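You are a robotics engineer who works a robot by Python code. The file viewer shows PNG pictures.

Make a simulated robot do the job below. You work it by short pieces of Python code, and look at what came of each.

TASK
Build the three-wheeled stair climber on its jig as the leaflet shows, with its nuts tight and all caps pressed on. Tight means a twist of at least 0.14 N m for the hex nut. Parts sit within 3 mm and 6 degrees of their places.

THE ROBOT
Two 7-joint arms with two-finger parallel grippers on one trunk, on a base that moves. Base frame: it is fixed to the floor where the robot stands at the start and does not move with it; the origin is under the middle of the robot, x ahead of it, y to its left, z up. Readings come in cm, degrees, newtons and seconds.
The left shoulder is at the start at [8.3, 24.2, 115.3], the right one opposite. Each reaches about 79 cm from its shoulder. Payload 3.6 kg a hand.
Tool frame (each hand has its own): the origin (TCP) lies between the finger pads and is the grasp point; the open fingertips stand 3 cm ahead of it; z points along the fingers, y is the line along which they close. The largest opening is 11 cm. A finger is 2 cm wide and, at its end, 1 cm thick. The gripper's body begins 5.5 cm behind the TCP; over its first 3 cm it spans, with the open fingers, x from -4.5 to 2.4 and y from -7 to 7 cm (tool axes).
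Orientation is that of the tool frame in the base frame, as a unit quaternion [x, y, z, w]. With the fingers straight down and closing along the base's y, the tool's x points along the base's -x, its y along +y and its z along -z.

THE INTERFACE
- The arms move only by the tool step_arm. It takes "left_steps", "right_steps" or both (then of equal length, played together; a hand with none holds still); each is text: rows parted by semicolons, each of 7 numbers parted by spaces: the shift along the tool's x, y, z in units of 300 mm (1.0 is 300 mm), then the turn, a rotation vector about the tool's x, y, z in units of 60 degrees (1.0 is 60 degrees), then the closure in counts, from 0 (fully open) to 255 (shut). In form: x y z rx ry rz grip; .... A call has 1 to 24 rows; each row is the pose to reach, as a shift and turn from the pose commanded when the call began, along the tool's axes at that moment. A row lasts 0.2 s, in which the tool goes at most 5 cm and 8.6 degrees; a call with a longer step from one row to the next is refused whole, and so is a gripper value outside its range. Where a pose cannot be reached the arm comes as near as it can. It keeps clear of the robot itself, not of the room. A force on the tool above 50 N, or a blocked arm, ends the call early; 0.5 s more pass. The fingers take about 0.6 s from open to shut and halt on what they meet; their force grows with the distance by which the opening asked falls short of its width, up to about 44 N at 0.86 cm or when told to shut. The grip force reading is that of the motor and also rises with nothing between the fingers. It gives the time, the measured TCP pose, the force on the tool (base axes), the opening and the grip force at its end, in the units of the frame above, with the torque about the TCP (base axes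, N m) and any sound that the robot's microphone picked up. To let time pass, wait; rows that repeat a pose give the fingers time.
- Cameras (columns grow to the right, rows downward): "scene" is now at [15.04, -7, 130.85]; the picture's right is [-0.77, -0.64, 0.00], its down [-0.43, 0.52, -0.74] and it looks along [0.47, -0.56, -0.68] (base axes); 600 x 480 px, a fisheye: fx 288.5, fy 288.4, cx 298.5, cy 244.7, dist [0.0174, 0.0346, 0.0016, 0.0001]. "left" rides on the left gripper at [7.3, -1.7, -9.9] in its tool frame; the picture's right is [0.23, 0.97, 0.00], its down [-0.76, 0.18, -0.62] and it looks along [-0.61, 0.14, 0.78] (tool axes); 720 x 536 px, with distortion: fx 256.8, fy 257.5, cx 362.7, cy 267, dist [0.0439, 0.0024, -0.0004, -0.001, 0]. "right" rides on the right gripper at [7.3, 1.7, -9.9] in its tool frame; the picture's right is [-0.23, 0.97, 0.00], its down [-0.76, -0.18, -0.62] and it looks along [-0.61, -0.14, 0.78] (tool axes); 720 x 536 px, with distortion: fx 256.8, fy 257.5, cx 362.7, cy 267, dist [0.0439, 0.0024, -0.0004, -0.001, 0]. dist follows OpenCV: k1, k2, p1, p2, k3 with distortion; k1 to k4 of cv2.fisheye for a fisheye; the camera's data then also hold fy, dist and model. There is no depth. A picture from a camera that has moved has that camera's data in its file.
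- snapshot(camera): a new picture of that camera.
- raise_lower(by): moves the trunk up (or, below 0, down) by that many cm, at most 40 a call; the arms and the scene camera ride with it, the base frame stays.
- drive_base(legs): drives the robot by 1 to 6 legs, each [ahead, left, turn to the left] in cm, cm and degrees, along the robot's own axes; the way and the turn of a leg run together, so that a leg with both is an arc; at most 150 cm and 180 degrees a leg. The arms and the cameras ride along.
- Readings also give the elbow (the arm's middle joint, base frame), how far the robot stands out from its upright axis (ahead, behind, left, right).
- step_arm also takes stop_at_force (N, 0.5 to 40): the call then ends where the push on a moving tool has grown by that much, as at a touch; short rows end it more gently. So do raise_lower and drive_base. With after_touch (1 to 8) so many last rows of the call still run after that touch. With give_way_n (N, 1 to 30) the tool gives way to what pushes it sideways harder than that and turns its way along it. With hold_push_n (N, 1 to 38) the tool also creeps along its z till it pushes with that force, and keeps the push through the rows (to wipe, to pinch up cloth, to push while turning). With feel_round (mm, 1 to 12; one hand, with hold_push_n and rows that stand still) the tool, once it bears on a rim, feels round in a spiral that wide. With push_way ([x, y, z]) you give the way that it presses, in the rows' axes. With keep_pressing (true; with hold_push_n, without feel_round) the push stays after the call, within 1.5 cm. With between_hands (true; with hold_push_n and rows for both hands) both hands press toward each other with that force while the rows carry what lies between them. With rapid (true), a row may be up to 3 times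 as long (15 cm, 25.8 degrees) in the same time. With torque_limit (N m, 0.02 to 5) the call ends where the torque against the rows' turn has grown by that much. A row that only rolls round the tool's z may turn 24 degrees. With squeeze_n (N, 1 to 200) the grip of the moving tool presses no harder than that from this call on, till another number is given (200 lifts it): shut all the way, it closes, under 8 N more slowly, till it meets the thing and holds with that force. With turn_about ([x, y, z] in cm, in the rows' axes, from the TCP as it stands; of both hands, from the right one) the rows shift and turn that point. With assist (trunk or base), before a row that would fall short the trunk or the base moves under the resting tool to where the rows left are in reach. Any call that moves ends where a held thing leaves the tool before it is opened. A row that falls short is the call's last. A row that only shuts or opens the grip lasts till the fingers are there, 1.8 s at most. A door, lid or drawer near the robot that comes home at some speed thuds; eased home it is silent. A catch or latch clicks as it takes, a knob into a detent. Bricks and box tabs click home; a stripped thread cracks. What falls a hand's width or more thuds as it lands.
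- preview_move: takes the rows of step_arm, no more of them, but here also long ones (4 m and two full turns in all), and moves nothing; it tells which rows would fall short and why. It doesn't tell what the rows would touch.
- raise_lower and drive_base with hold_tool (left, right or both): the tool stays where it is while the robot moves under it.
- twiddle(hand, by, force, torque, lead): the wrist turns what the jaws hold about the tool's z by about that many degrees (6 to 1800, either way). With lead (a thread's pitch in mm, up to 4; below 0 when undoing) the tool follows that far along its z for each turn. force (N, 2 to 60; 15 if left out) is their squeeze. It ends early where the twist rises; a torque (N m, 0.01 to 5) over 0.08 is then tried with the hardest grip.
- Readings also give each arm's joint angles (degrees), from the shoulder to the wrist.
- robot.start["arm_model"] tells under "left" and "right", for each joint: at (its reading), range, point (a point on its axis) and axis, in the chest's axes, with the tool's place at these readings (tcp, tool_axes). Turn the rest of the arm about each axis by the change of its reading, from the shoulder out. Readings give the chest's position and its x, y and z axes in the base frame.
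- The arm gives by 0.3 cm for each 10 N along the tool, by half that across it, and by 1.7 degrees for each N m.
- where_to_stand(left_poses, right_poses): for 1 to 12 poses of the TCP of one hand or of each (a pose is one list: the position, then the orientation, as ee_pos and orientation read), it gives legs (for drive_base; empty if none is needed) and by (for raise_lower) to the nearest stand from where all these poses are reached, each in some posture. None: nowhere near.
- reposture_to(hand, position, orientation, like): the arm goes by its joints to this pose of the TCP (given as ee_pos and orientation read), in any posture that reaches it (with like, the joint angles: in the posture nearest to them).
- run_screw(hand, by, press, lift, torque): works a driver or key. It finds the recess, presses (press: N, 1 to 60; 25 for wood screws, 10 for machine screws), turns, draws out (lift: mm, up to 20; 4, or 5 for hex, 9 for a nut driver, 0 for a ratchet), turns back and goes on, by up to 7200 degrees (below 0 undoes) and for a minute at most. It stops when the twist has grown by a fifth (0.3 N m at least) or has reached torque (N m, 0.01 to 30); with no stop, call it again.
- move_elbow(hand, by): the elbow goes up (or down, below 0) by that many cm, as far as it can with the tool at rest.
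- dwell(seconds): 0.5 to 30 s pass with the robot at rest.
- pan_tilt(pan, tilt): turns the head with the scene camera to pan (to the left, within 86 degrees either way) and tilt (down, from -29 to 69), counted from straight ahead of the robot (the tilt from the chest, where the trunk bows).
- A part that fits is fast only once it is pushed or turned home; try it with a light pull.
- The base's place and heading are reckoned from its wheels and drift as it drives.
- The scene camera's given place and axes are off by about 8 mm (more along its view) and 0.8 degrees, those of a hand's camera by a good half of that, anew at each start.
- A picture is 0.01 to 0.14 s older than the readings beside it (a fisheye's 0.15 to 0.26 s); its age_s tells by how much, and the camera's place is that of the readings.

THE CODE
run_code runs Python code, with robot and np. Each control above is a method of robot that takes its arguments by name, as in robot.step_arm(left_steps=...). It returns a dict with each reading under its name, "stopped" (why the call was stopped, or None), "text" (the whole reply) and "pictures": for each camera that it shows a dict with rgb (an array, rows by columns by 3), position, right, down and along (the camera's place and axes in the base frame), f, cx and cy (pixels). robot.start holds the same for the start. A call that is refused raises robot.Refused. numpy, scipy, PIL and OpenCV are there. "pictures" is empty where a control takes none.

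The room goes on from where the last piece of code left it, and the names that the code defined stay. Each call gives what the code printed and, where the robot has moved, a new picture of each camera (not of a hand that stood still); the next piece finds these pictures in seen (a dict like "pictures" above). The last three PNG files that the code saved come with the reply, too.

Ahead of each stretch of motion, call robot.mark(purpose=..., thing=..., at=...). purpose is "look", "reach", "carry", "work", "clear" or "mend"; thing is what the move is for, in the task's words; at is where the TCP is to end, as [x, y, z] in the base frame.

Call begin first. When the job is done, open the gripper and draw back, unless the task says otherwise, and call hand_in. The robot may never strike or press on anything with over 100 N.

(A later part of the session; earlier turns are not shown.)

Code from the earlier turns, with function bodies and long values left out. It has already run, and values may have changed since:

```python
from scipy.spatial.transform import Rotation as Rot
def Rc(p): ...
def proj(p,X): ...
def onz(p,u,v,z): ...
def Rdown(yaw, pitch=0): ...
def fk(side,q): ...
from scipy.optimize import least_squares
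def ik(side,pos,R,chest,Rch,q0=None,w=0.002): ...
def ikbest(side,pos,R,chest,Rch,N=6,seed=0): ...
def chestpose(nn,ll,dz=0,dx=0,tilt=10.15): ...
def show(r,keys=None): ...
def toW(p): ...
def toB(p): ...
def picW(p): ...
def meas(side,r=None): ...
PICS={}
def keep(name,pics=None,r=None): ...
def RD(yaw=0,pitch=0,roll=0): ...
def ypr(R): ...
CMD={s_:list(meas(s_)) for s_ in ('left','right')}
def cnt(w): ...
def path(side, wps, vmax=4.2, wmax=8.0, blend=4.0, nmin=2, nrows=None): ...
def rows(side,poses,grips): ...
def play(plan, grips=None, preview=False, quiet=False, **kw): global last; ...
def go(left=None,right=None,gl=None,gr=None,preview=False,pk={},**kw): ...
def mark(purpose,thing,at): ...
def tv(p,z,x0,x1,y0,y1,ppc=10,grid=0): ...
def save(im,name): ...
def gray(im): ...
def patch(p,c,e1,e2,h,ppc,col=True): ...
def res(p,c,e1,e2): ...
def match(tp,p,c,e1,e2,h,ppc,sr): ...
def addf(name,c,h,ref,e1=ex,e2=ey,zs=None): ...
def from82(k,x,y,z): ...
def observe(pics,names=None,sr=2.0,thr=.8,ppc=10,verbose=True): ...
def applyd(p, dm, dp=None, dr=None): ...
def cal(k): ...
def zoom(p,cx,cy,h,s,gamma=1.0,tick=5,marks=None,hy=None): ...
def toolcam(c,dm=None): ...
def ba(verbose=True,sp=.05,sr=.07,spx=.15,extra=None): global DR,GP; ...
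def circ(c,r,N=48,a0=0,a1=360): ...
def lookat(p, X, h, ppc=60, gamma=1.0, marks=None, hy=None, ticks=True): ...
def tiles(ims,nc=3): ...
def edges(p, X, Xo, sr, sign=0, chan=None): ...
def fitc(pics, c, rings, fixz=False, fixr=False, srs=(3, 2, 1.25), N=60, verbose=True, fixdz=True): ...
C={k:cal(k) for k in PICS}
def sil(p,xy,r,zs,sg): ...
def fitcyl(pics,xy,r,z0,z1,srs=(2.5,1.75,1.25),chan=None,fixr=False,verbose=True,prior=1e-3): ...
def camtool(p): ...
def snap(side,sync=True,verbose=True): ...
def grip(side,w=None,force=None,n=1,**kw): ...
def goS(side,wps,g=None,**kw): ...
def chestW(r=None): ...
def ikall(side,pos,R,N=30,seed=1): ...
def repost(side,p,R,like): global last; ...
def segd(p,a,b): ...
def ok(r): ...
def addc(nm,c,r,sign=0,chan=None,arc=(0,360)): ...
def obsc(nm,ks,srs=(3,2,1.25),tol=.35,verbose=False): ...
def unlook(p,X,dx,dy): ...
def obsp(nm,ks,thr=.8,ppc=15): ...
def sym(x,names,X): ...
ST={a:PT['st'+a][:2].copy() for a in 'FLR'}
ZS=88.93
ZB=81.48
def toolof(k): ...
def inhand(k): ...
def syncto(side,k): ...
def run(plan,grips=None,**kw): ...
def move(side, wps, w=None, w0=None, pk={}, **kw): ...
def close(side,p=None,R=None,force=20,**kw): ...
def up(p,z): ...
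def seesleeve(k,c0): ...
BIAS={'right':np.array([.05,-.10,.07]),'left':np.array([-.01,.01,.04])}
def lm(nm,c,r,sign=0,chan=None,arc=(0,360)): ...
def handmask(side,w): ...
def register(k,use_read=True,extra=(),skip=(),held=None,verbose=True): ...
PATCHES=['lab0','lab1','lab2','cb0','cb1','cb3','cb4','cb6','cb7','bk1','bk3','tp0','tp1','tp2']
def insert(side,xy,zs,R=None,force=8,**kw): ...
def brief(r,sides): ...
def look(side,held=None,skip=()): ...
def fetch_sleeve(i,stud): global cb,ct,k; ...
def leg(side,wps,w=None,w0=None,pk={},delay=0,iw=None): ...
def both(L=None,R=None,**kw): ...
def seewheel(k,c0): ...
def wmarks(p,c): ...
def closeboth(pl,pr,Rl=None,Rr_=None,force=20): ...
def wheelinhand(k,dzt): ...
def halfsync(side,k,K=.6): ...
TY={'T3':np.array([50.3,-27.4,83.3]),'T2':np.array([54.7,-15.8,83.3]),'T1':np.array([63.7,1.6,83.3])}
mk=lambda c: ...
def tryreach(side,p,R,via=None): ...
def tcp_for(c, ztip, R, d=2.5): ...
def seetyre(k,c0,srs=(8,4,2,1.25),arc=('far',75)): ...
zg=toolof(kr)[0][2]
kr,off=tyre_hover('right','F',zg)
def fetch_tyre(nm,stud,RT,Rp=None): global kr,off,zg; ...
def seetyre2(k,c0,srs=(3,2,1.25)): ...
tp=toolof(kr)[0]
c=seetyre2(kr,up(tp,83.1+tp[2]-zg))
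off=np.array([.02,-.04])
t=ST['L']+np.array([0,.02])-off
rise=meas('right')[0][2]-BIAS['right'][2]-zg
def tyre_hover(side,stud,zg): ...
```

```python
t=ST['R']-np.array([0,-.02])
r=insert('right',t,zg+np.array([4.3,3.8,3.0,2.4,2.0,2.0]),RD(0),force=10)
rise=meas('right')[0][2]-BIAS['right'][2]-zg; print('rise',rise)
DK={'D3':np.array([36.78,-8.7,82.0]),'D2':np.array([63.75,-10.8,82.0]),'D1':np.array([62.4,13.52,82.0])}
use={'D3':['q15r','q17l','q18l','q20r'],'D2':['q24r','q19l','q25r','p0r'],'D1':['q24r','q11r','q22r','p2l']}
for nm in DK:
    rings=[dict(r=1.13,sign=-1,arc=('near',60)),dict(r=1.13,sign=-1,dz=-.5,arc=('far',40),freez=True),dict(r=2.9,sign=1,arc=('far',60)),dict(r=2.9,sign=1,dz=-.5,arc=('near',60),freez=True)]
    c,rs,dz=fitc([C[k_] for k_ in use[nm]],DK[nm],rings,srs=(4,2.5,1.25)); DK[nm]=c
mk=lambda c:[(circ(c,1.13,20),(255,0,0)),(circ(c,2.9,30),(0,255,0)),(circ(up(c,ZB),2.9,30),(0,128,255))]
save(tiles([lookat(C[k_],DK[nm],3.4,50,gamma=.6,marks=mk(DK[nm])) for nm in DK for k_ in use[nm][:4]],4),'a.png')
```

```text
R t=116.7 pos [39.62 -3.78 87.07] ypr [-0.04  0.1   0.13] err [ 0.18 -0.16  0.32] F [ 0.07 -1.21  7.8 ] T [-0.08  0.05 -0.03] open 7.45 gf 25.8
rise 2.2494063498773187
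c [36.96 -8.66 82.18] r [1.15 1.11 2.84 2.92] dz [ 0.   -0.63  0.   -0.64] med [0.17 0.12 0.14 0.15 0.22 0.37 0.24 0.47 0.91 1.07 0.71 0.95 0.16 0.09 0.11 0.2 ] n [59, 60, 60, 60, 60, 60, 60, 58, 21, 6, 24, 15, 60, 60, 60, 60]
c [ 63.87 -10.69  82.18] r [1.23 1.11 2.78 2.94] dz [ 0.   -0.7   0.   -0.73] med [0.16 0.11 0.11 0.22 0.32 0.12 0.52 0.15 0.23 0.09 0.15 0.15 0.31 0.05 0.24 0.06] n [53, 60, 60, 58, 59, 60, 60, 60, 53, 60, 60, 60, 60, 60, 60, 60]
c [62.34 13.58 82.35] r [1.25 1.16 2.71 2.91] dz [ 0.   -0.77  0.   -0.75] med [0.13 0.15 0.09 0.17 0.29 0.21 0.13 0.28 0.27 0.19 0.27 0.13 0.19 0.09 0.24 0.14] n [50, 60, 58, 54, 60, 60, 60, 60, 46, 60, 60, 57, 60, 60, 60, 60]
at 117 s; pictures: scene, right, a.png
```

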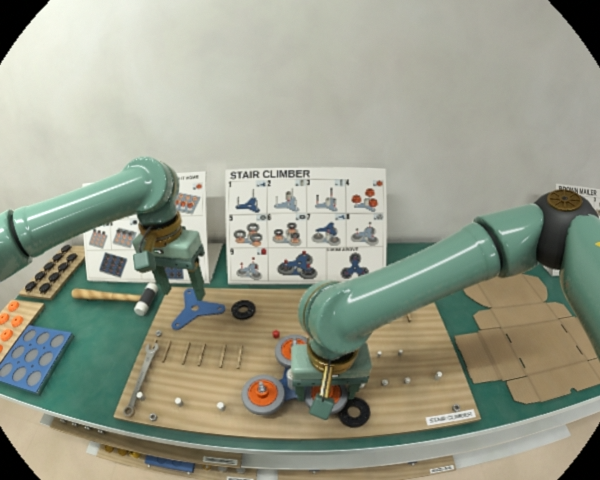

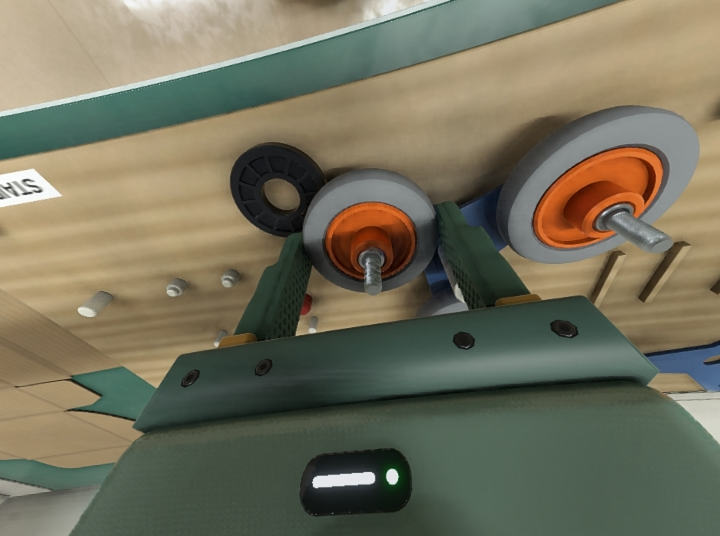

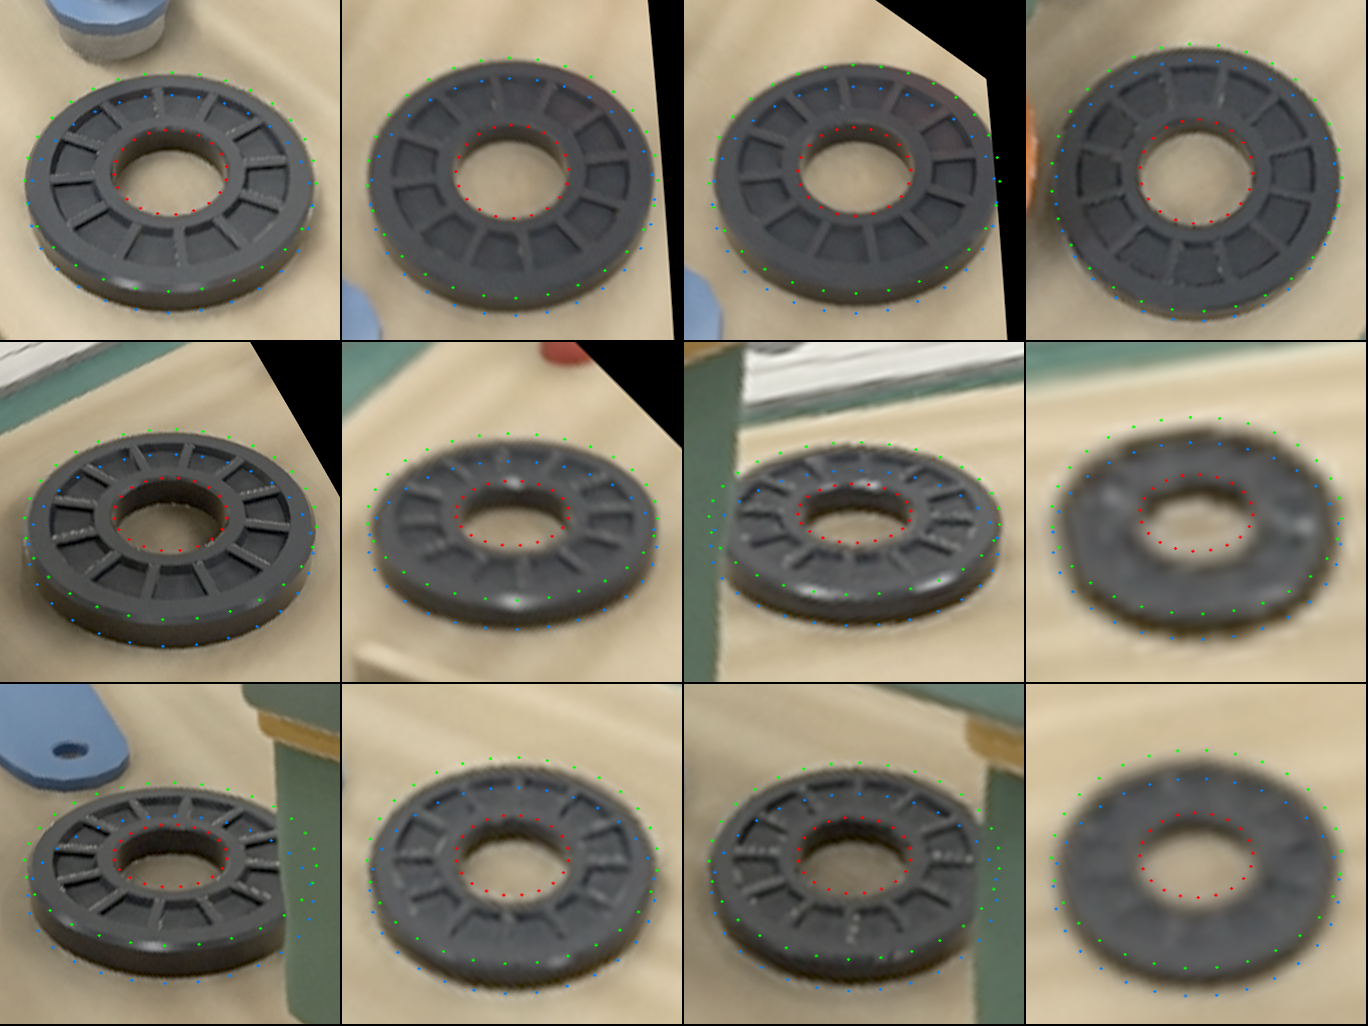

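```python
for nm in DK: DK[nm][2]=82.15
for nm in ('bk1',): PATCHES.remove(nm)
def seedisc(k,c0,srs=(7,4,2,1.25)):
    c,rs,_=fitc([C[k]],c0,[dict(r=1.15,sign=-1,arc=('near',70)),dict(r=2.91,sign=1,dz=-.62,arc=('near',55))],fixz=True,fixr=True,srs=srs); return c
def dmarks(k,c): return [(proj(C[k],circ(c,1.15,24)),(255,0,0)),(proj(C[k],circ(c,2.85,40)),(0,255,0)),(proj(C[k],circ(c-[0,0,.65],2.91,40)),(0,160,255))]
gR=up(DK['D3'],84.65); gL=up(DK['D1'],84.65); here=CMD['right'][0]
RR3=RD(55); RL1=RD(-40)
mark("reach","black wheel disc",gR)
r=both(L=leg('left',[(up(gL,91),RL1),(gL,RL1)],w=7.0,delay=1,pk=dict(vmax=2.5,blend=2.5)),
       R=leg('right',[(up(here,94),RD(8)),(up(gR,93.5)+[-.4,-.8,0],RD(50)),(up(gR,88),RR3),(gR,RR3)],w0=8.7,w=7.1,iw=4,pk=dict(vmax=3,blend=2.2)))
kl=look('left',held=(3,-2.4,-3.2)); kr=look('right',held=(3,-2.4,-3.2),skip=('pg1','sp0','hub'))
cl=seedisc(kl,DK['D1']); cr=seedisc(kr,DK['D3']); print('rel',cl-CMD['left'][0],cr-CMD['right'][0])
save(np.hstack([zoom(C[kl],355,220,70,4,.6,marks=dmarks(kl,cl)),zoom(C[kr],370,220,70,4,.6,marks=dmarks(kr,cr))]),'a.png')
```

```text
L t=120.4 pos [62.42 13.75 84.71] ypr [-40.12   0.05   0.15] err [0.08 0.17 0.06] F [-0.83 -0.39  0.  ] T [0.02 0.   0.01] open 6.94 gf 0.1
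R t=120.4 pos [36.91 -8.8  84.62] ypr [55.15  0.11 -0.04] err [-0.05 -0.14 -0.03] F [-0.32 -0.38 -0.6 ] T [ 0.01  0.   -0.01] open 7.17 gf 0.1
 reg q30l pose [62.41 13.73 84.65] [-40.08   0.04   0.15] dp [ 0.03  0.01  0.02 -0.   -0.   -0.02] 
 reg q31r pose [36.86 -8.68 84.59] [55.12  0.    0.02] dp [ 0.05 -0.07  0.06 -0.   -0.1  -0.03] sp1:0.6 sp2:1.6 pg2:0.4 pg3:0.6
c [62.5  13.56 82.15] r [1.15 2.91] dz [ 0.   -0.62] med [0.19 0.14] n [54, 58]
c [36.95 -8.65 82.15] r [1.15 2.91] dz [ 0.   -0.62] med [0.23 0.09] n [57, 56]
rel [ 0.12 -0.11 -2.5 ] [ 0.05  0.02 -2.46]
at 120 s; pictures: scene, right, left, a.png
```

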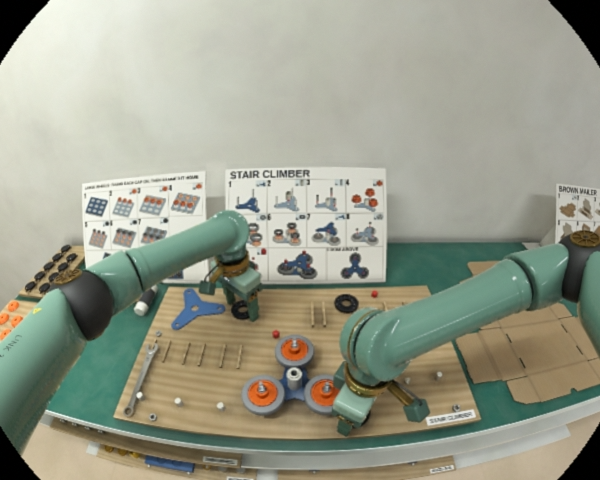

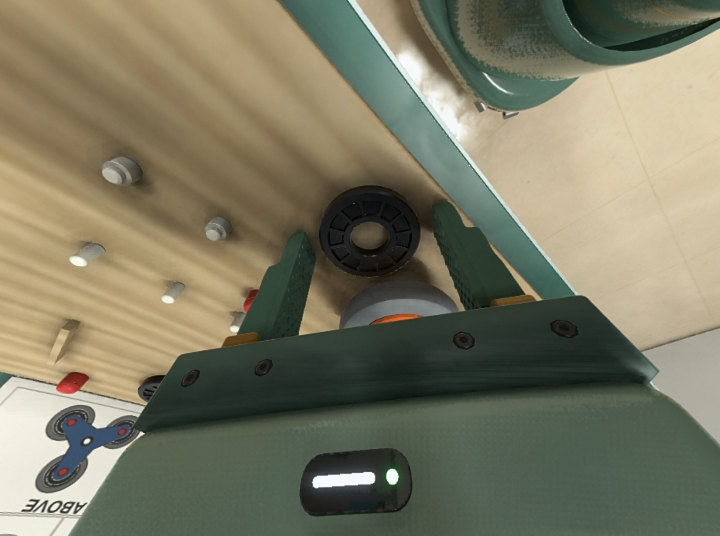

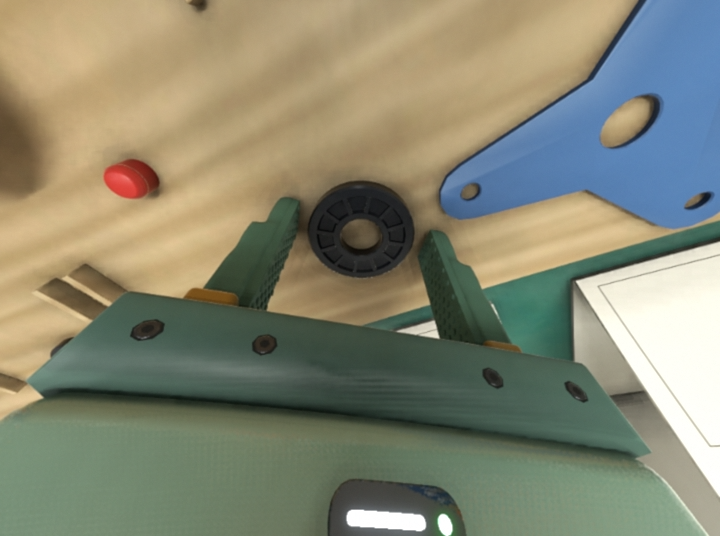

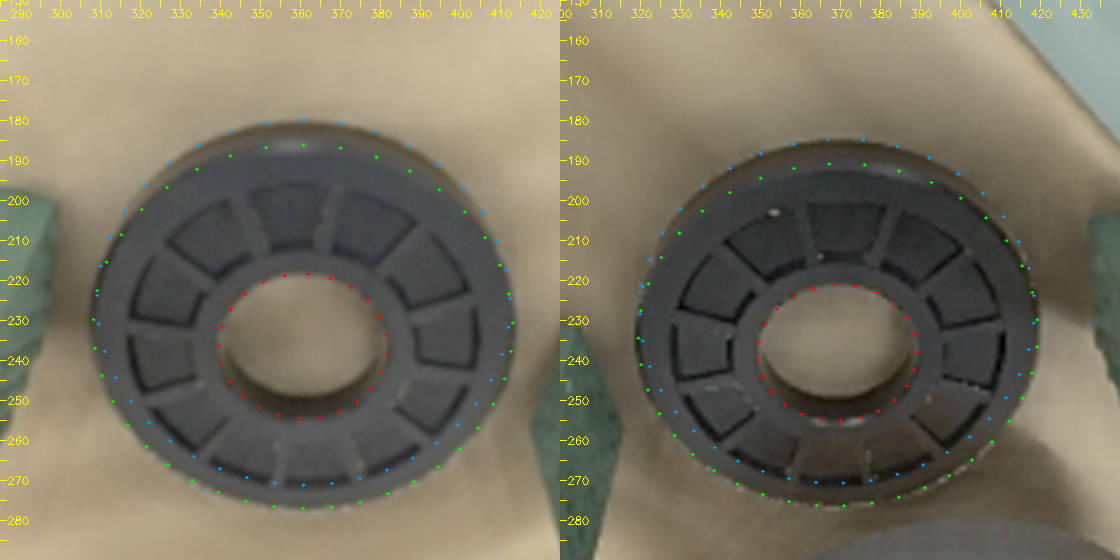

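```python
zl=toolof(kl)[0][2]-.03; zr=toolof(kr)[0][2]
r=closeboth(up(cl,CMD['left'][0][2]-.03),up(cr,CMD['right'][0][2]),RL1,RR3,25)
assert 5.5<r['right_opening']<5.9 and 5.5<r['left_opening']<5.9
out=cr[:2]+2.2*np.array([-.44,-.9])
mark("carry","black wheel disc",up(ST['R'],zr+3.9))
RP=RD(30)
r=move('right',[(up(cr,zr+.45)+[-.1,-.2,0],RR3),(up(out,zr+.7),RR3),(up(out,94),RD(48)),(up(ST['R'],94.5),RP),(up(ST['R'],zr+5.7),RP)],pk=dict(blend=1.6,vmax=2.2))
def disc_hover(side,stud,zg,skip=('hub',)):
    k=look(side,held=(3,-2.4,-3.2),skip=skip); tp=toolof(k)[0]; zt=82.15+tp[2]-zg
    c,rs,_=fitc([C[k]],up(tp,zt),[dict(r=1.15,arc=('near',70)),dict(r=2.91,dz=-.62,arc=('near',55))],fixz=True,fixr=True,srs=(3,2,1.25))
    print('disc-tcp',(c-tp)[:2],'disc-stud',c[:2]-ST[stud])
    cx=proj(C[k],c)[0]
    save(zoom(C[k],cx[0],cx[1]-10,80,7,.7,hy=65,marks=dmarks(k,c)+[(proj(C[k],circ(up(ST[stud],ZS),.3,12)),(0,0,255)),(proj(C[k],circ(up(ST[stud],86.7),.65,24)),(255,255,0)),(proj(C[k],circ(up(ST[stud],84.5),3.8,60)),(0,255,255))]),'a.png')
    return k,(c-tp)[:2]
kr,off=disc_hover('right','R',zr)
```

```text
L t=121.8 pos [62.45 13.51 84.67] ypr [-40.12  -0.05   0.1 ] err [-0.06 -0.05  0.05] F [0.54 0.33 0.8 ] T [0.03 0.01 0.02] open 5.64 gf 20.9
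R t=121.8 pos [36.94 -8.74 84.78] ypr [55.05  0.04  0.11] err [-0.01 -0.09  0.17] F [ 0.14  0.75 -0.2 ] T [-0.02 -0.02  0.02] open 5.62 gf 25.9
R t=124.3 pos [39.58 -3.87 90.39] ypr [30.06  0.34 -0.05] err [ 0.14 -0.23  0.1 ] F [ 0.57  0.64 -1.2 ] T [-0.02 -0.03  0.01] open 5.62 gf 26.0
 reg q32r pose [39.47 -3.8  90.31] [29.92  0.21 -0.12] dp [ 0.    0.15  0.01  0.11 -0.03 -0.01] pgA:0.2 sp1:0.3 sp2:0.7 pg1:0.8 pg2:1.3 pg3:0.3
c [39.49 -3.8  87.87] r [1.15 2.91] dz [ 0.   -0.62] med [0.35 0.18] n [47, 54]
disc-tcp [ 0.03 -0.  ] disc-stud [ 0.05 -0.16]
at 124 s; pictures: scene, right, left, a.png
```

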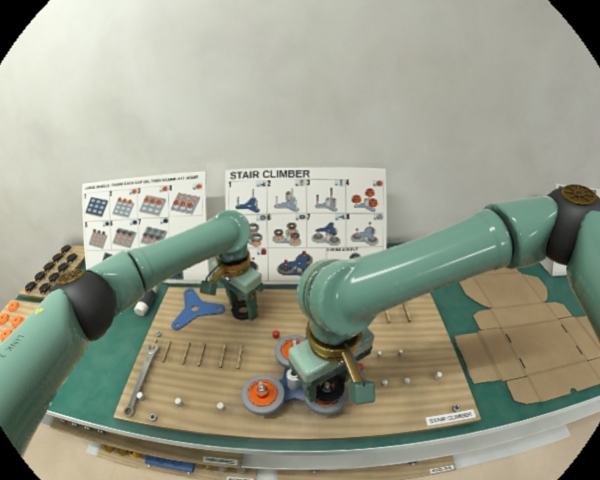

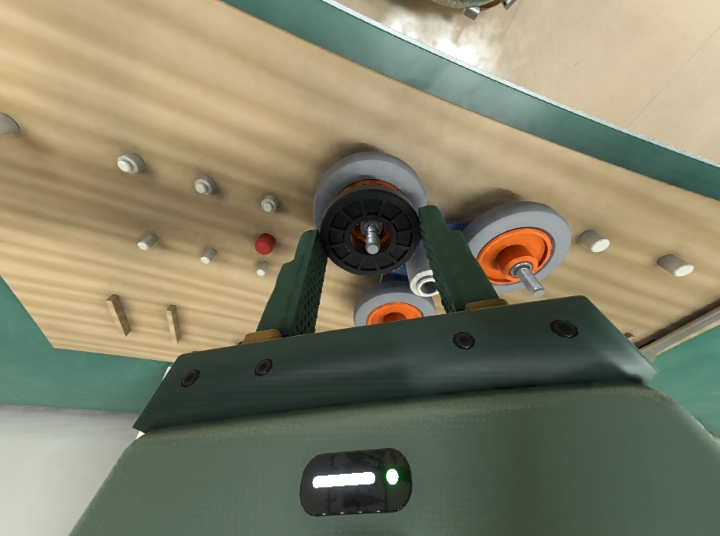

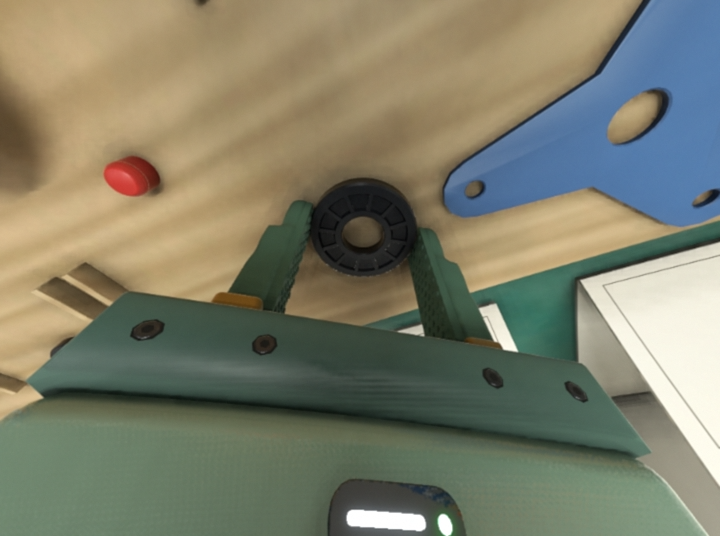

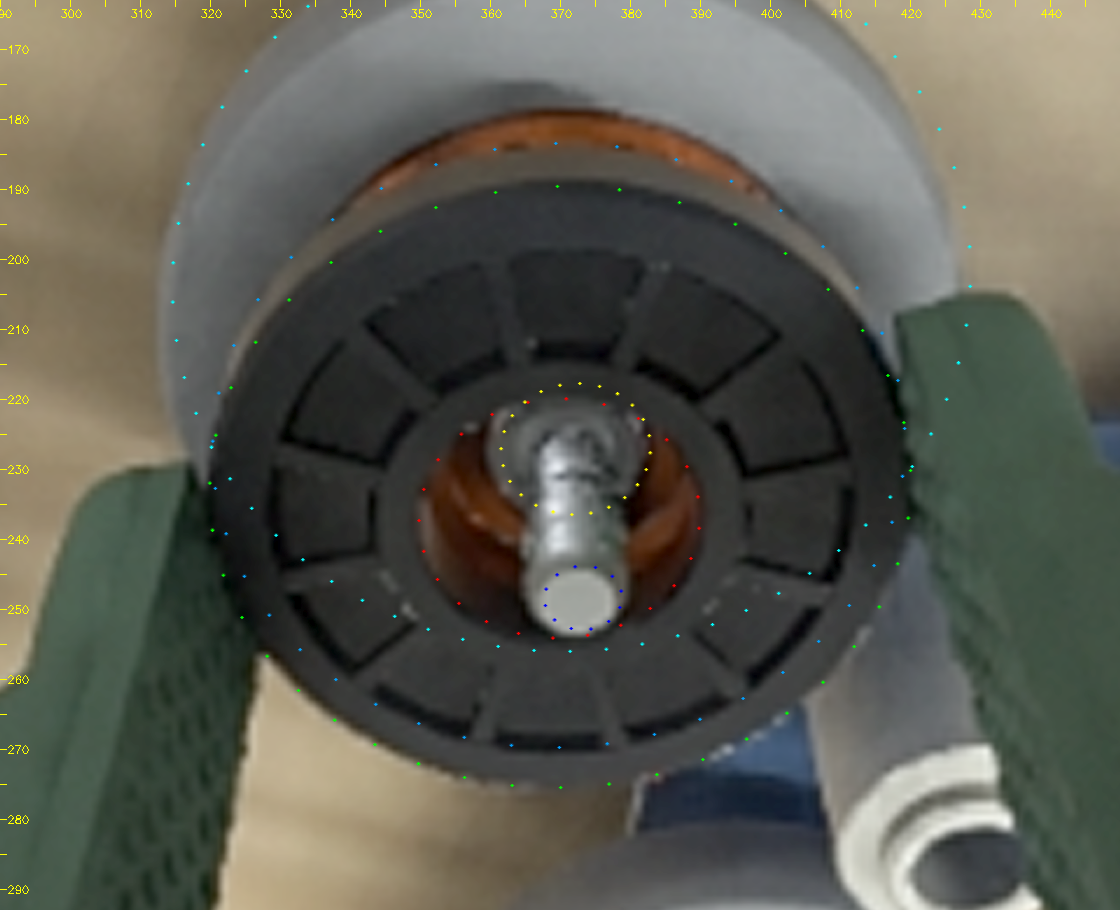

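```python
t=ST['R']+np.array([.07,-.05])-off
r=insert('right',t,zr+np.array([5.3,4.85,4.3,3.95,3.7,3.7]),RP,force=12)
rise=meas('right')[0][2]-BIAS['right'][2]-zr; print('rise',rise)
kr=snap('right',sync=False,verbose=False); register(kr,held=(3.9,-2.4,-4.2),skip=('hub',)); print('rise',toolof(kr)[0][2]-zr)
save(zoom(C[kr],370,225,80,7,.7,hy=65),'a.png')
```

```text
R t=125.7 pos [39.56 -3.77 88.76] ypr [30.06  0.44 -0.18] err [ 0.07 -0.08  0.47] F [ 0.75 -0.14  9.9 ] T [-0.02  0.06 -0.02] open 5.62 gf 25.9
  ! ['heard: snap']
rise 4.0987382328960535
 reg q33r pose [39.5  -3.68 88.67] [29.91  0.32 -0.19] dp [-0.02 -0.07  0.01 -0.01 -0.06 -0.01] pgA:0.1 sp1:0.5 sp2:0.6 pg1:0.9 pg2:0.2 pg3:0.3
rise 4.078968838552484
at 126 s; pictures: scene, right, a.png
```

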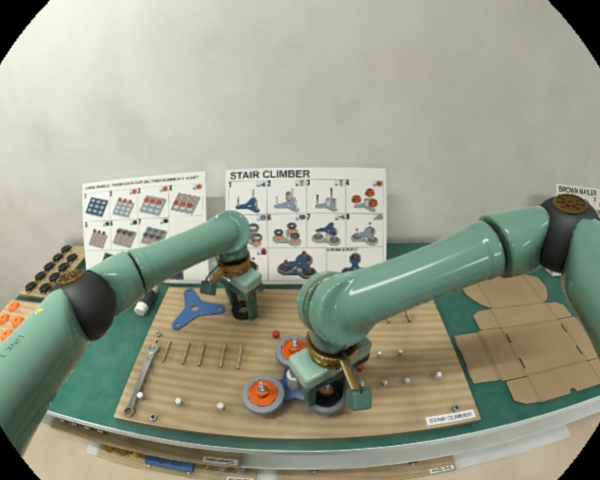

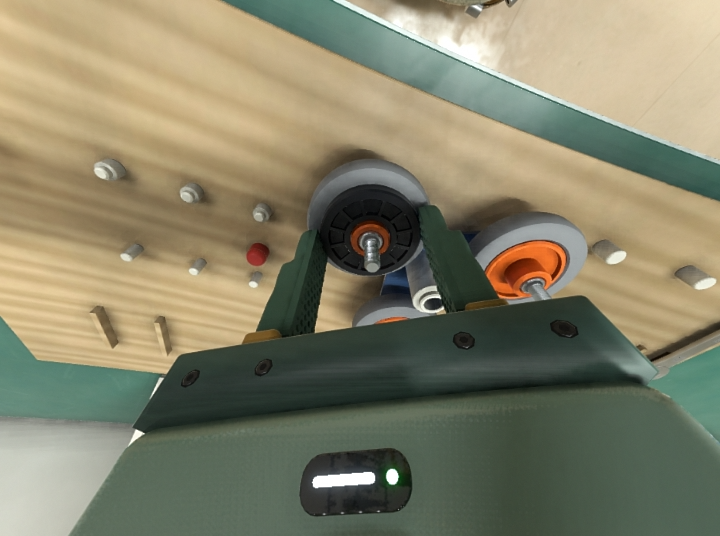

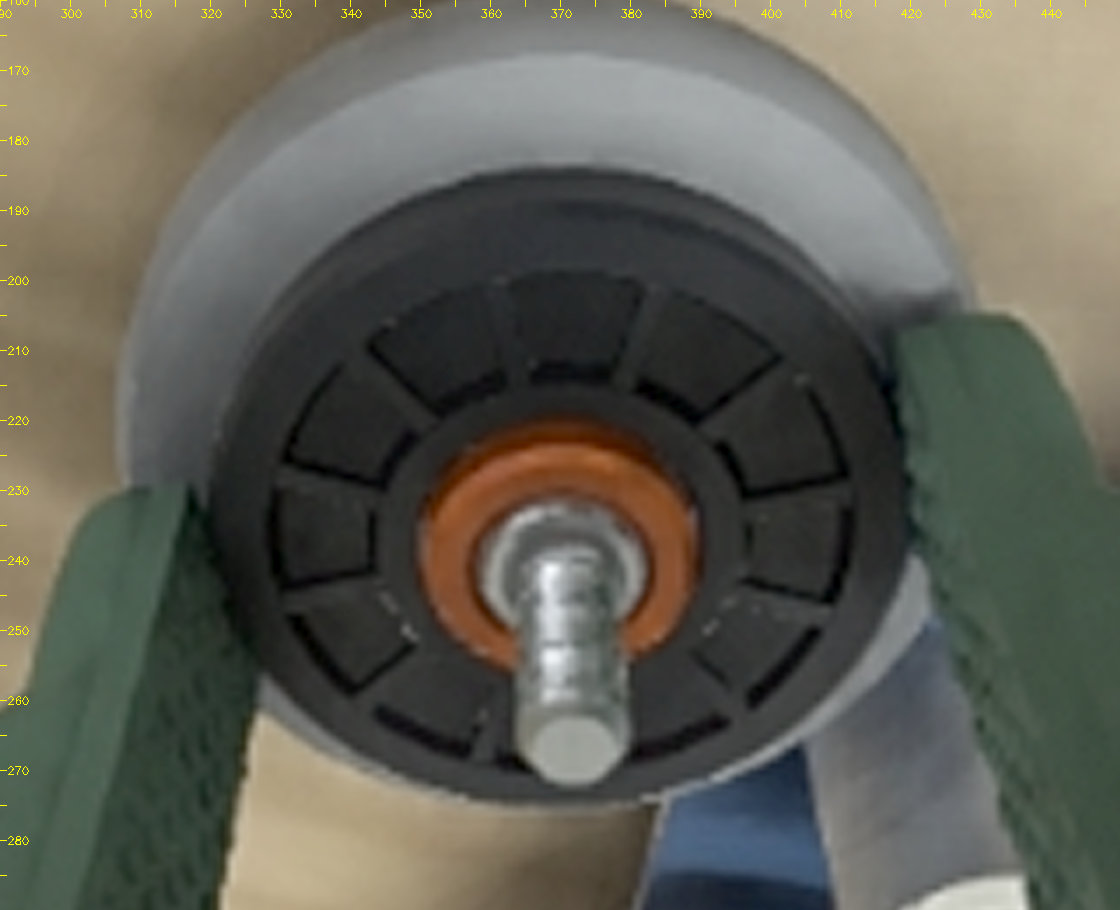

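```python
here=CMD['right'][0]; gR=up(DK['D2'],84.65); RR2=RD(10); RLp=RD(-25)
mark("carry","black wheel disc",up(ST['L'],zl+4))
r=both(R=leg('right',[(up(here,94),RD(27)),((52,-13,94),RD(15)),(up(gR,91),RR2),(gR,RR2)],w0=6.9,pk=dict(vmax=4,blend=2.4)),
       L=leg('left',[(up(cl,93.5),RL1),((48,15,94.5),RD(-30)),(up(ST['L'],94.5),RLp),(up(ST['L'],zl+5.7),RLp)],delay=4,pk=dict(vmax=3.6,blend=2)))
kr=look('right',held=(3,-2.4,-3.2)); cr=seedisc(kr,DK['D2']); print('rel',cr-CMD['right'][0])
kl,off=disc_hover('left','L',zl)
```

```text
L t=130.4 pos [39.61  7.02 90.31] ypr [-24.97  -0.25   0.03] err [-0.06 -0.05 -0.01] F [ 0.02 -0.1  -0.4 ] T [0.01 0.   0.01] open 5.64 gf 21.7
R t=130.4 pos [ 63.84 -10.8   84.69] ypr [10.06 -0.    0.  ] err [-0.03 -0.11  0.04] F [-0.01  0.51 -0.2 ] T [ 0.03  0.04 -0.01] open 6.96 gf 0.2
 reg q34r pose [ 63.82 -10.67  84.61] [10.07  0.08  0.03] dp [-0.03 -0.03  0.01 -0.02  0.03 -0.  ] 
c [ 63.81 -10.52  82.15] r [1.15 2.91] dz [ 0.   -0.62] med [0.24 0.12] n [60, 60]
rel [-0.03  0.16 -2.48]
 reg q35l pose [39.63  6.91 90.22] [-25.05  -0.29  -0.06] dp [-0.07  0.07  0.03 -0.   -0.02  0.01] pgA:0.3 pgB:0.2 pg1:0.2
c [39.64  6.9  87.75] r [1.15 2.91] dz [ 0.   -0.62] med [0.28 0.27] n [52, 42]
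disc-tcp [ 0.01 -0.01] disc-stud [-0.03 -0.17]
at 130 s; pictures: scene, right, left, a.png
```

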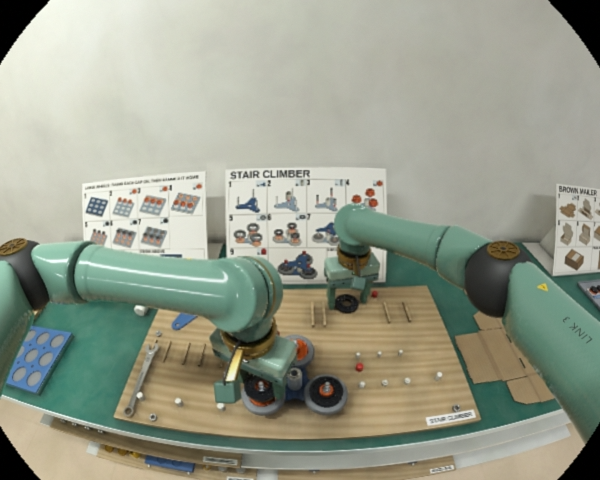

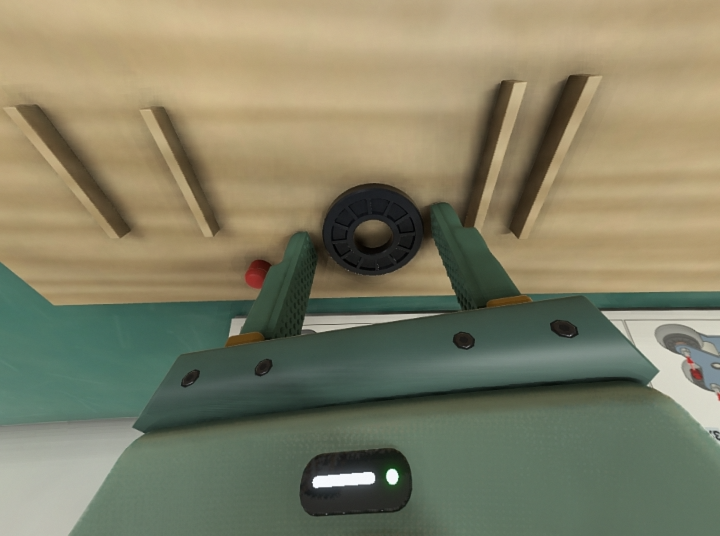

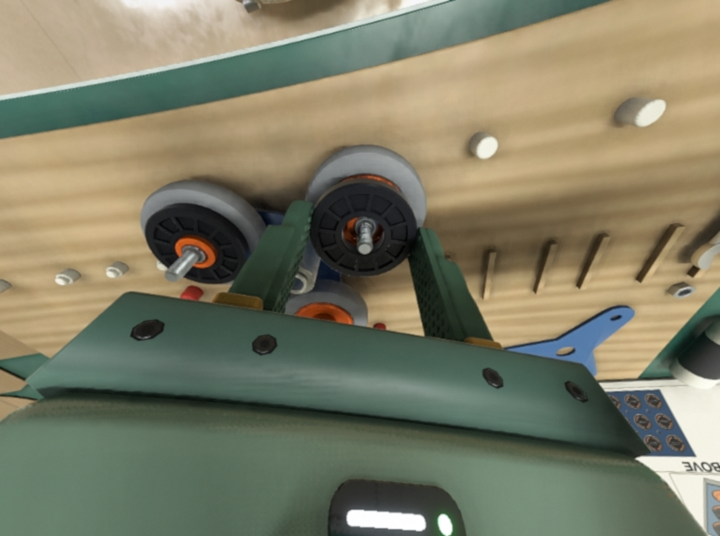

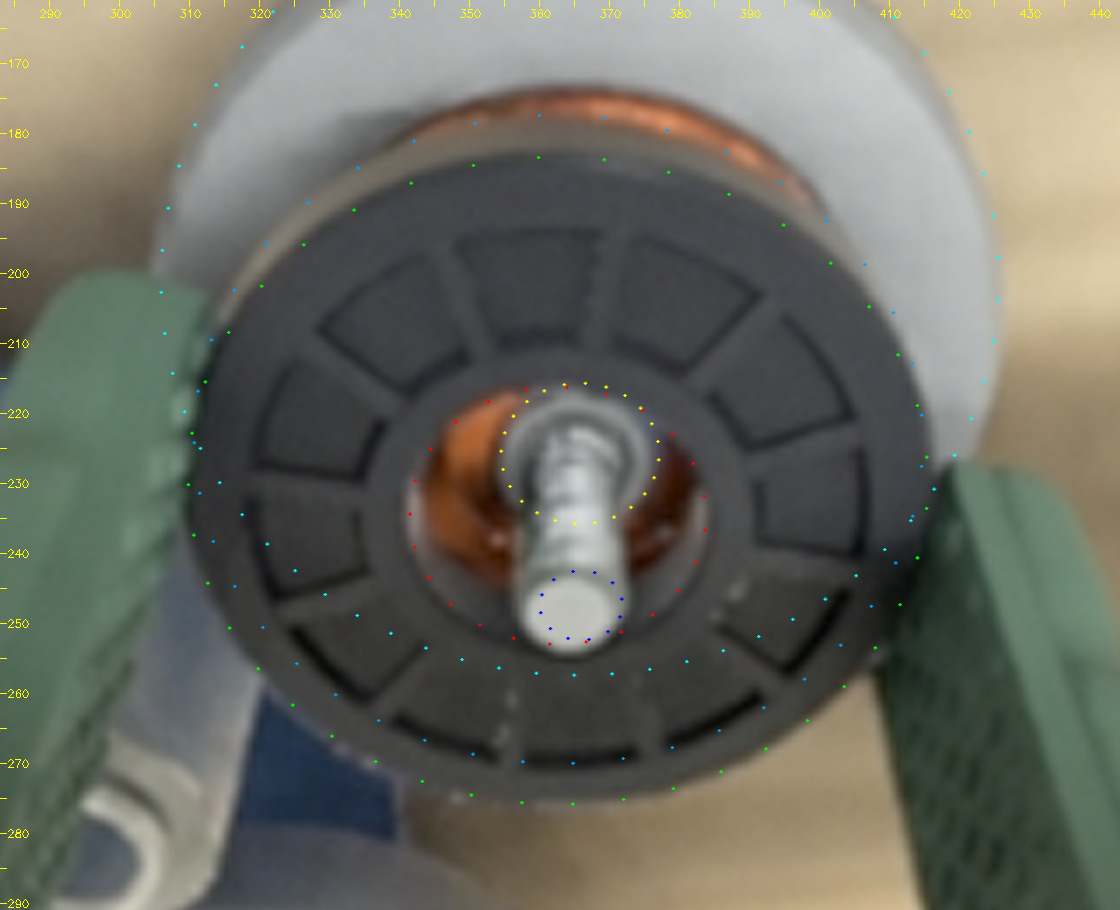

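```python
s_=onz(C[kl],364.5,248.6,ZS); print(s_[:2]-ST['L'])
t=ST['L']+.6*(s_[:2]-ST['L'])-off
r=insert('left',t,zl+np.array([5.3,4.85,4.3,3.95,3.65,3.65]),RLp,force=14)
rise=meas('left')[0][2]-BIAS['left'][2]-zl; print('rise',rise)
```

```text
[ 0.05 -0.09]
L t=131.9 pos [39.75  7.06 88.59] ypr [-24.86   0.07   0.15] err [0.06 0.03 0.32] F [-1.23  1.36  5.4 ] T [0.07 0.04 0.03] open 5.64 gf 21.5
  ! ['heard: snap']
rise 3.925407489491022
at 132 s; pictures: scene, left
```

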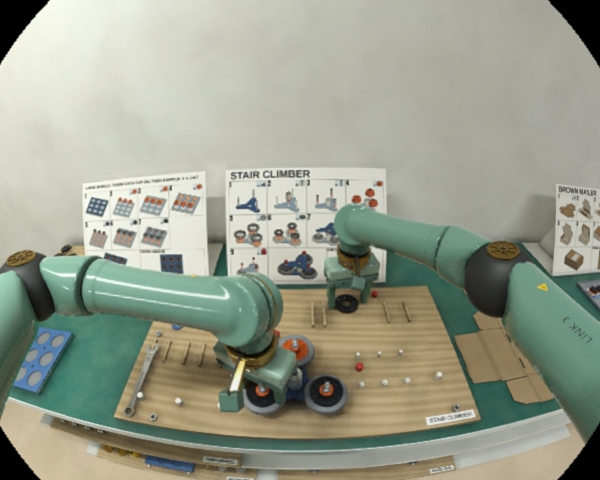

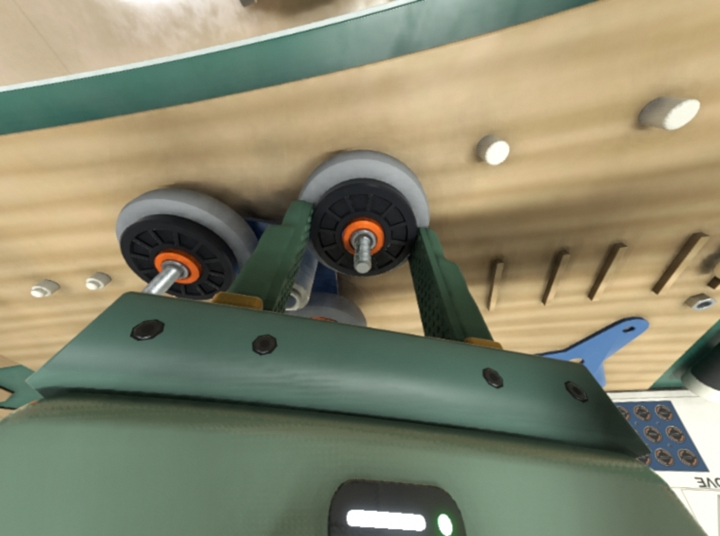

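```python
ks=['q19l','q30l','q11r','q22r','p2l','q9r']
hs={}
for nm,c0,r0 in (('c',[62.6,25.5,81.9],.9),('a',[62.7,19.3,81.9],.45),('b',[57.2,28.7,81.9],.45),('d',[68,28.6,81.9],.45)):
    kk=[k_ for k_ in ks if not (k_=='q30l' and nm=='b') and not (k_=='q9r' and nm!='b')]
    c,rs,dz=fitc([C[k_] for k_ in kk],c0,[dict(r=r0,chan=(-1,0,1),arc=('near',80)),dict(r=r0,dz=-.38,chan=(-1,0,1),arc=('far',50),fix=True)],srs=(4,2.5,1.25)); hs[nm]=c
for nm in 'abd': d=hs[nm]-hs['c']; print(nm,np.hypot(*d[:2]),np.degrees(np.arctan2(d[1],d[0])))
save(np.hstack([tv(C['q19l'],81.88,54,71,16,33,38,1),tv(C['q11r'],81.88,54,71,16,33,38,1)]),'a.png')
save(np.hstack([tv(C['q30l'],81.88,54,71,16,33,38,1),tv(C['q6r'],82.75,34,51,-7,10,38,1)]),'b.png')
```

```text
c [62.66 25.7  82.03] r [1.04 0.9 ] dz [ 0.   -0.38] med [0.27 0.09 0.3  0.55 0.77 0.39 0.47 0.25 0.32 0.15] n [57, 60, 34, 34, 49, 55, 59, 53, 60, 60]
c [62.81 19.59 81.87] r [0.56 0.45] dz [ 0.   -0.38] med [0.54 0.4  0.28 0.36 0.56 0.27 0.21 0.31 0.44 0.17] n [47, 58, 37, 50, 60, 60, 54, 45, 57, 60]
c [57.32 28.79 82.01] r [0.55 0.45] dz [ 0.   -0.38] med [0.32 0.27 0.64 0.26 0.15 0.21 0.2  0.07 0.51 0.43] n [52, 60, 54, 47, 52, 54, 57, 60, 56, 51]
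c [67.92 28.7  82.18] r [0.62 0.45] dz [ 0.   -0.38] med [0.2  0.27 0.31 0.34 0.8  0.17 0.82 0.83 0.29 0.14] n [54, 60, 32, 38, 20, 60, 35, 35, 60, 60]
a 6.113327082131927 -88.65976639565403
b 6.171381850923689 150.00664193862298
d 6.04981969301853 29.711014847179854
at 132 s; pictures: a.png, b.png
```

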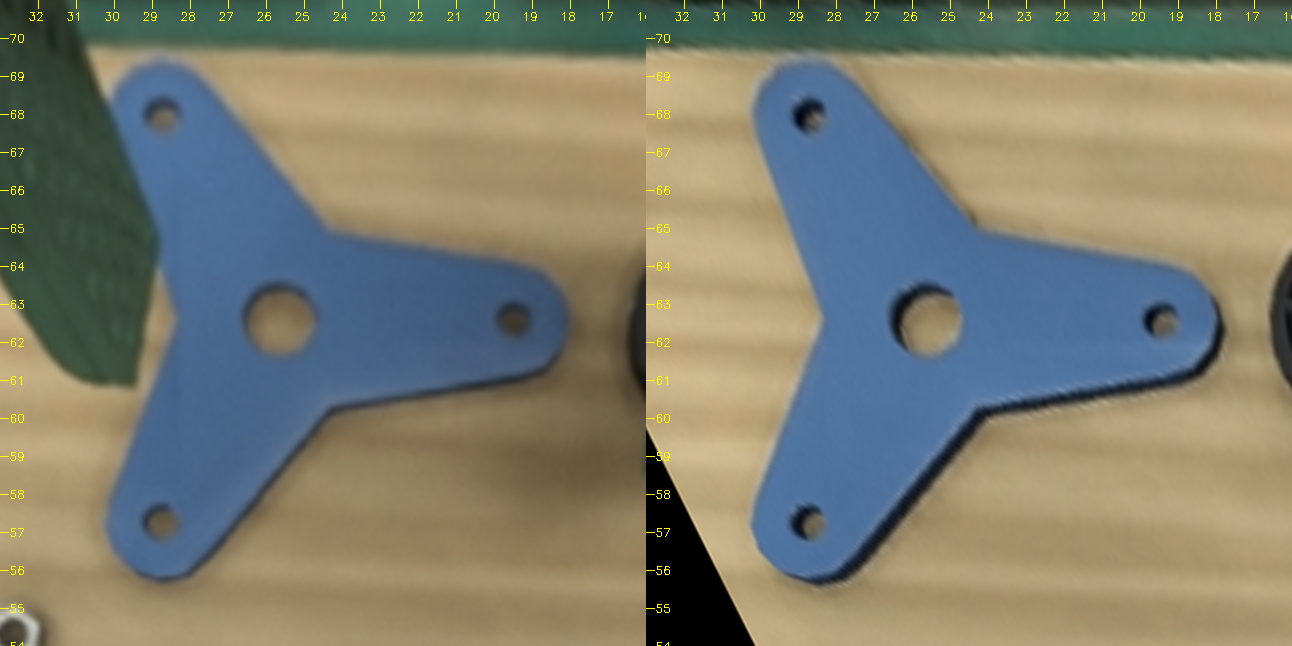

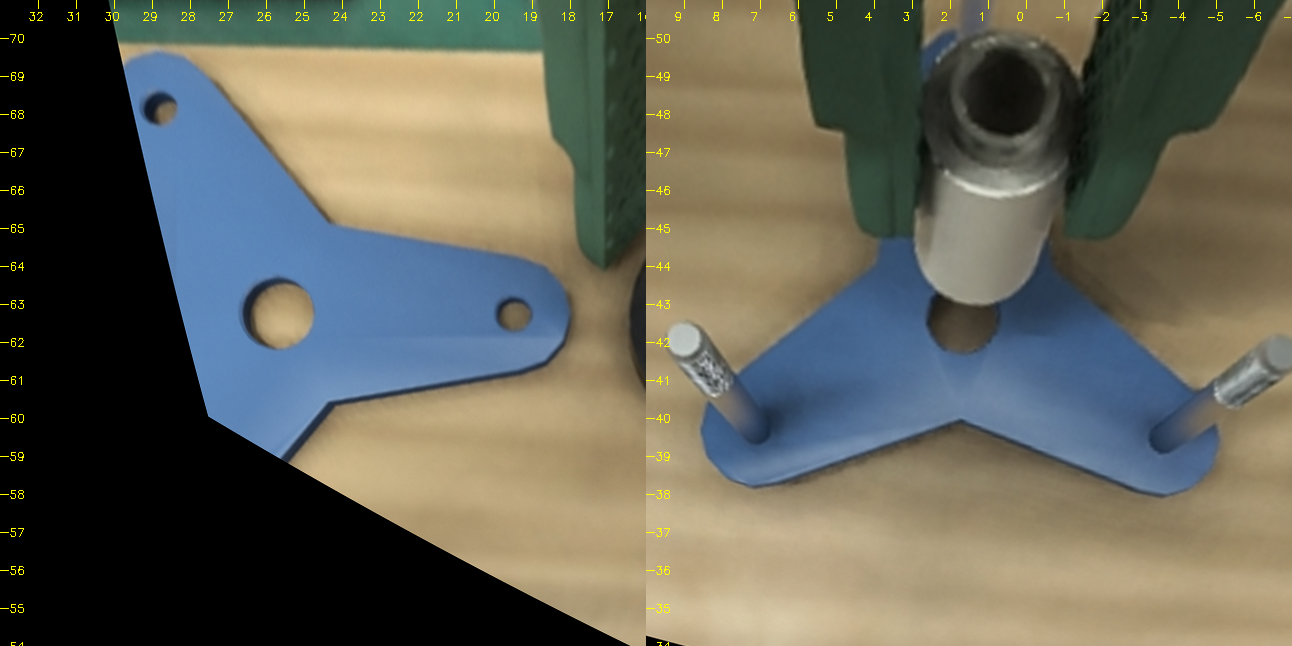

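```python
def plate_curves(rc=2.68,re=1.45,R=6.19,rh=.46,r0=.96):
    cv=[]; A=np.array([rc/2,rc*np.sqrt(3)/2]); Cc=np.array([R,0]); d=A-Cc; D=np.linalg.norm(d); ang=np.arctan2(d[1],d[0])-np.arccos(re/D)
    T=Cc+re*np.array([np.cos(ang),np.sin(ang)]); nrm=np.array([np.cos(ang),np.sin(ang)])
    for k in range(3):
        a=np.radians(120*k); M=np.array([[np.cos(a),-np.sin(a)],[np.sin(a),np.cos(a)]])
        for sg in (1,-1):
            u=np.linspace(.08,.95,24)[:,None]; P_=(A+(T-A)*u)*[1,sg]; cv.append((P_@M.T,np.tile(nrm*[1,sg],(24,1))@M.T,'e'))
        b=np.linspace(-ang,ang,20); U=np.c_[np.cos(b),np.sin(b)]; cv.append(((Cc+re*U)@M.T,U@M.T,'t'))
    b=np.linspace(0,2*np.pi,30,endpoint=False); U=np.c_[np.cos(b),np.sin(b)]; cv.append((r0*U,-U,'h'))
    return cv
PSH=np.array([2.68,1.45,.96,.38])
def plate_pts(p,x,sh):
    # x: cx,cy,ztop,yaw,tiltx,tilty ; silhouette points for camera p
    Rm=(Rot.from_rotvec(np.radians([x[4],x[5],0]))*Rot.from_euler('z',x[3],degrees=True)).as_matrix(); out=[]
    for P_,N_,kind in plate_curves(sh[0],sh[1],r0=sh[2]):
        X=np.c_[P_,np.zeros(len(P_))]@Rm.T+x[:3]; Nn=np.c_[N_,np.zeros(len(P_))]@Rm.T
        near=((p['position']-X)*Nn).sum(1)>0; X=X-np.outer(near*sh[3],Rm[:,2]); out.append((X,Nn,kind))
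    return out
def fitplate(pics,x,free=(0,1,3),fshape=(),masks=None,srs=(4,2.5,1.5),verbose=True,prior=None):
    x=np.array(x,float); sh=PSH.copy(); free=list(free); fshape=list(fshape); x00=x.copy()
    for sr in srs:
        E=[]
        for pi,p in enumerate(pics):
            for ci,(X,Nn,kind) in enumerate(plate_pts(p,x,sh)):
                Xc=(X-p['position'])@Rc(p)
                if (Xc[:,2]<1).any(): continue
                e,nn,ok_,b=edges(p,X,X+.05*Nn,sr,1,(1,0,-1)); ok_&=b>10
                if masks is not None:
                    uv=np.clip(e.round().astype(int),0,[719,535]); ok_&=masks[pi][uv[:,1],uv[:,0]]==0
                if ok_.sum()>2: E.append((pi,ci,ok_,e[ok_],nn[ok_]))
        def un(v):
            a=x.copy(); a[free]=v[:len(free)]; b=sh.copy(); b[fshape]=v[len(free):]; return a,b
        def f(v):
            a,b=un(v); PP=[plate_pts(p,a,b) for p in pics]
            o=np.concatenate([((proj(pics[pi],PP[pi][ci][0][o])-e)*nn).sum(1) for pi,ci,o,e,nn in E])
            return o if prior is None else np.r_[o,((a-x00)*prior)[free]]
        s=least_squares(f,np.r_[x[free],sh[fshape]],loss='cauchy',f_scale=.4); x,sh=un(s.x)
    if verbose: print('plate',x,'shape',sh,'med %.2f n %d'%(np.median(abs(s.fun)),len(s.fun)))
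    return x,sh
ks=['q19l','q11r','q22r','p2l']; ms=[handmask(PICS[k_]['cam'],w) for k_,w in zip(ks,(6.4,1.2,4.9,11))]
xp,sh=fitplate([C[k_] for k_ in ks],[62.6,25.62,81.88,30,0,0],free=(0,1,2,3),fshape=(0,1,2,3),masks=ms)
PSH=sh
for k_,m in zip(ks,ms): fitplate([C[k_]],xp,masks=[m])
cv=plate_curves(*sh[:2]); nrm=cv[0][1][0]; slope=np.tan(np.radians(60)-np.arctan2(nrm[1],nrm[0])); print('slope',slope,'width',6.19+sh[1]+sh[0]+abs(slope)*1.0)
```

```text
plate [62.63 25.67 81.93 29.94  0.    0.  ] shape [2.68 1.42 0.97 0.34] med 0.21 n 794
plate [62.63 25.67 81.93 29.87  0.    0.  ] shape [2.68 1.42 0.97 0.34] med 0.20 n 199
plate [62.61 25.65 81.93 30.    0.    0.  ] shape [2.68 1.42 0.97 0.34] med 0.19 n 206
plate [62.64 25.7  81.93 30.06  0.    0.  ] shape [2.68 1.42 0.97 0.34] med 0.18 n 160
plate [62.63 25.66 81.93 29.81  0.    0.  ] shape [2.68 1.42 0.97 0.34] med 0.18 n 234
slope -0.35929741205088567 width 10.642664216706757
at 132 s; pictures: none, as the robot has not moved
```

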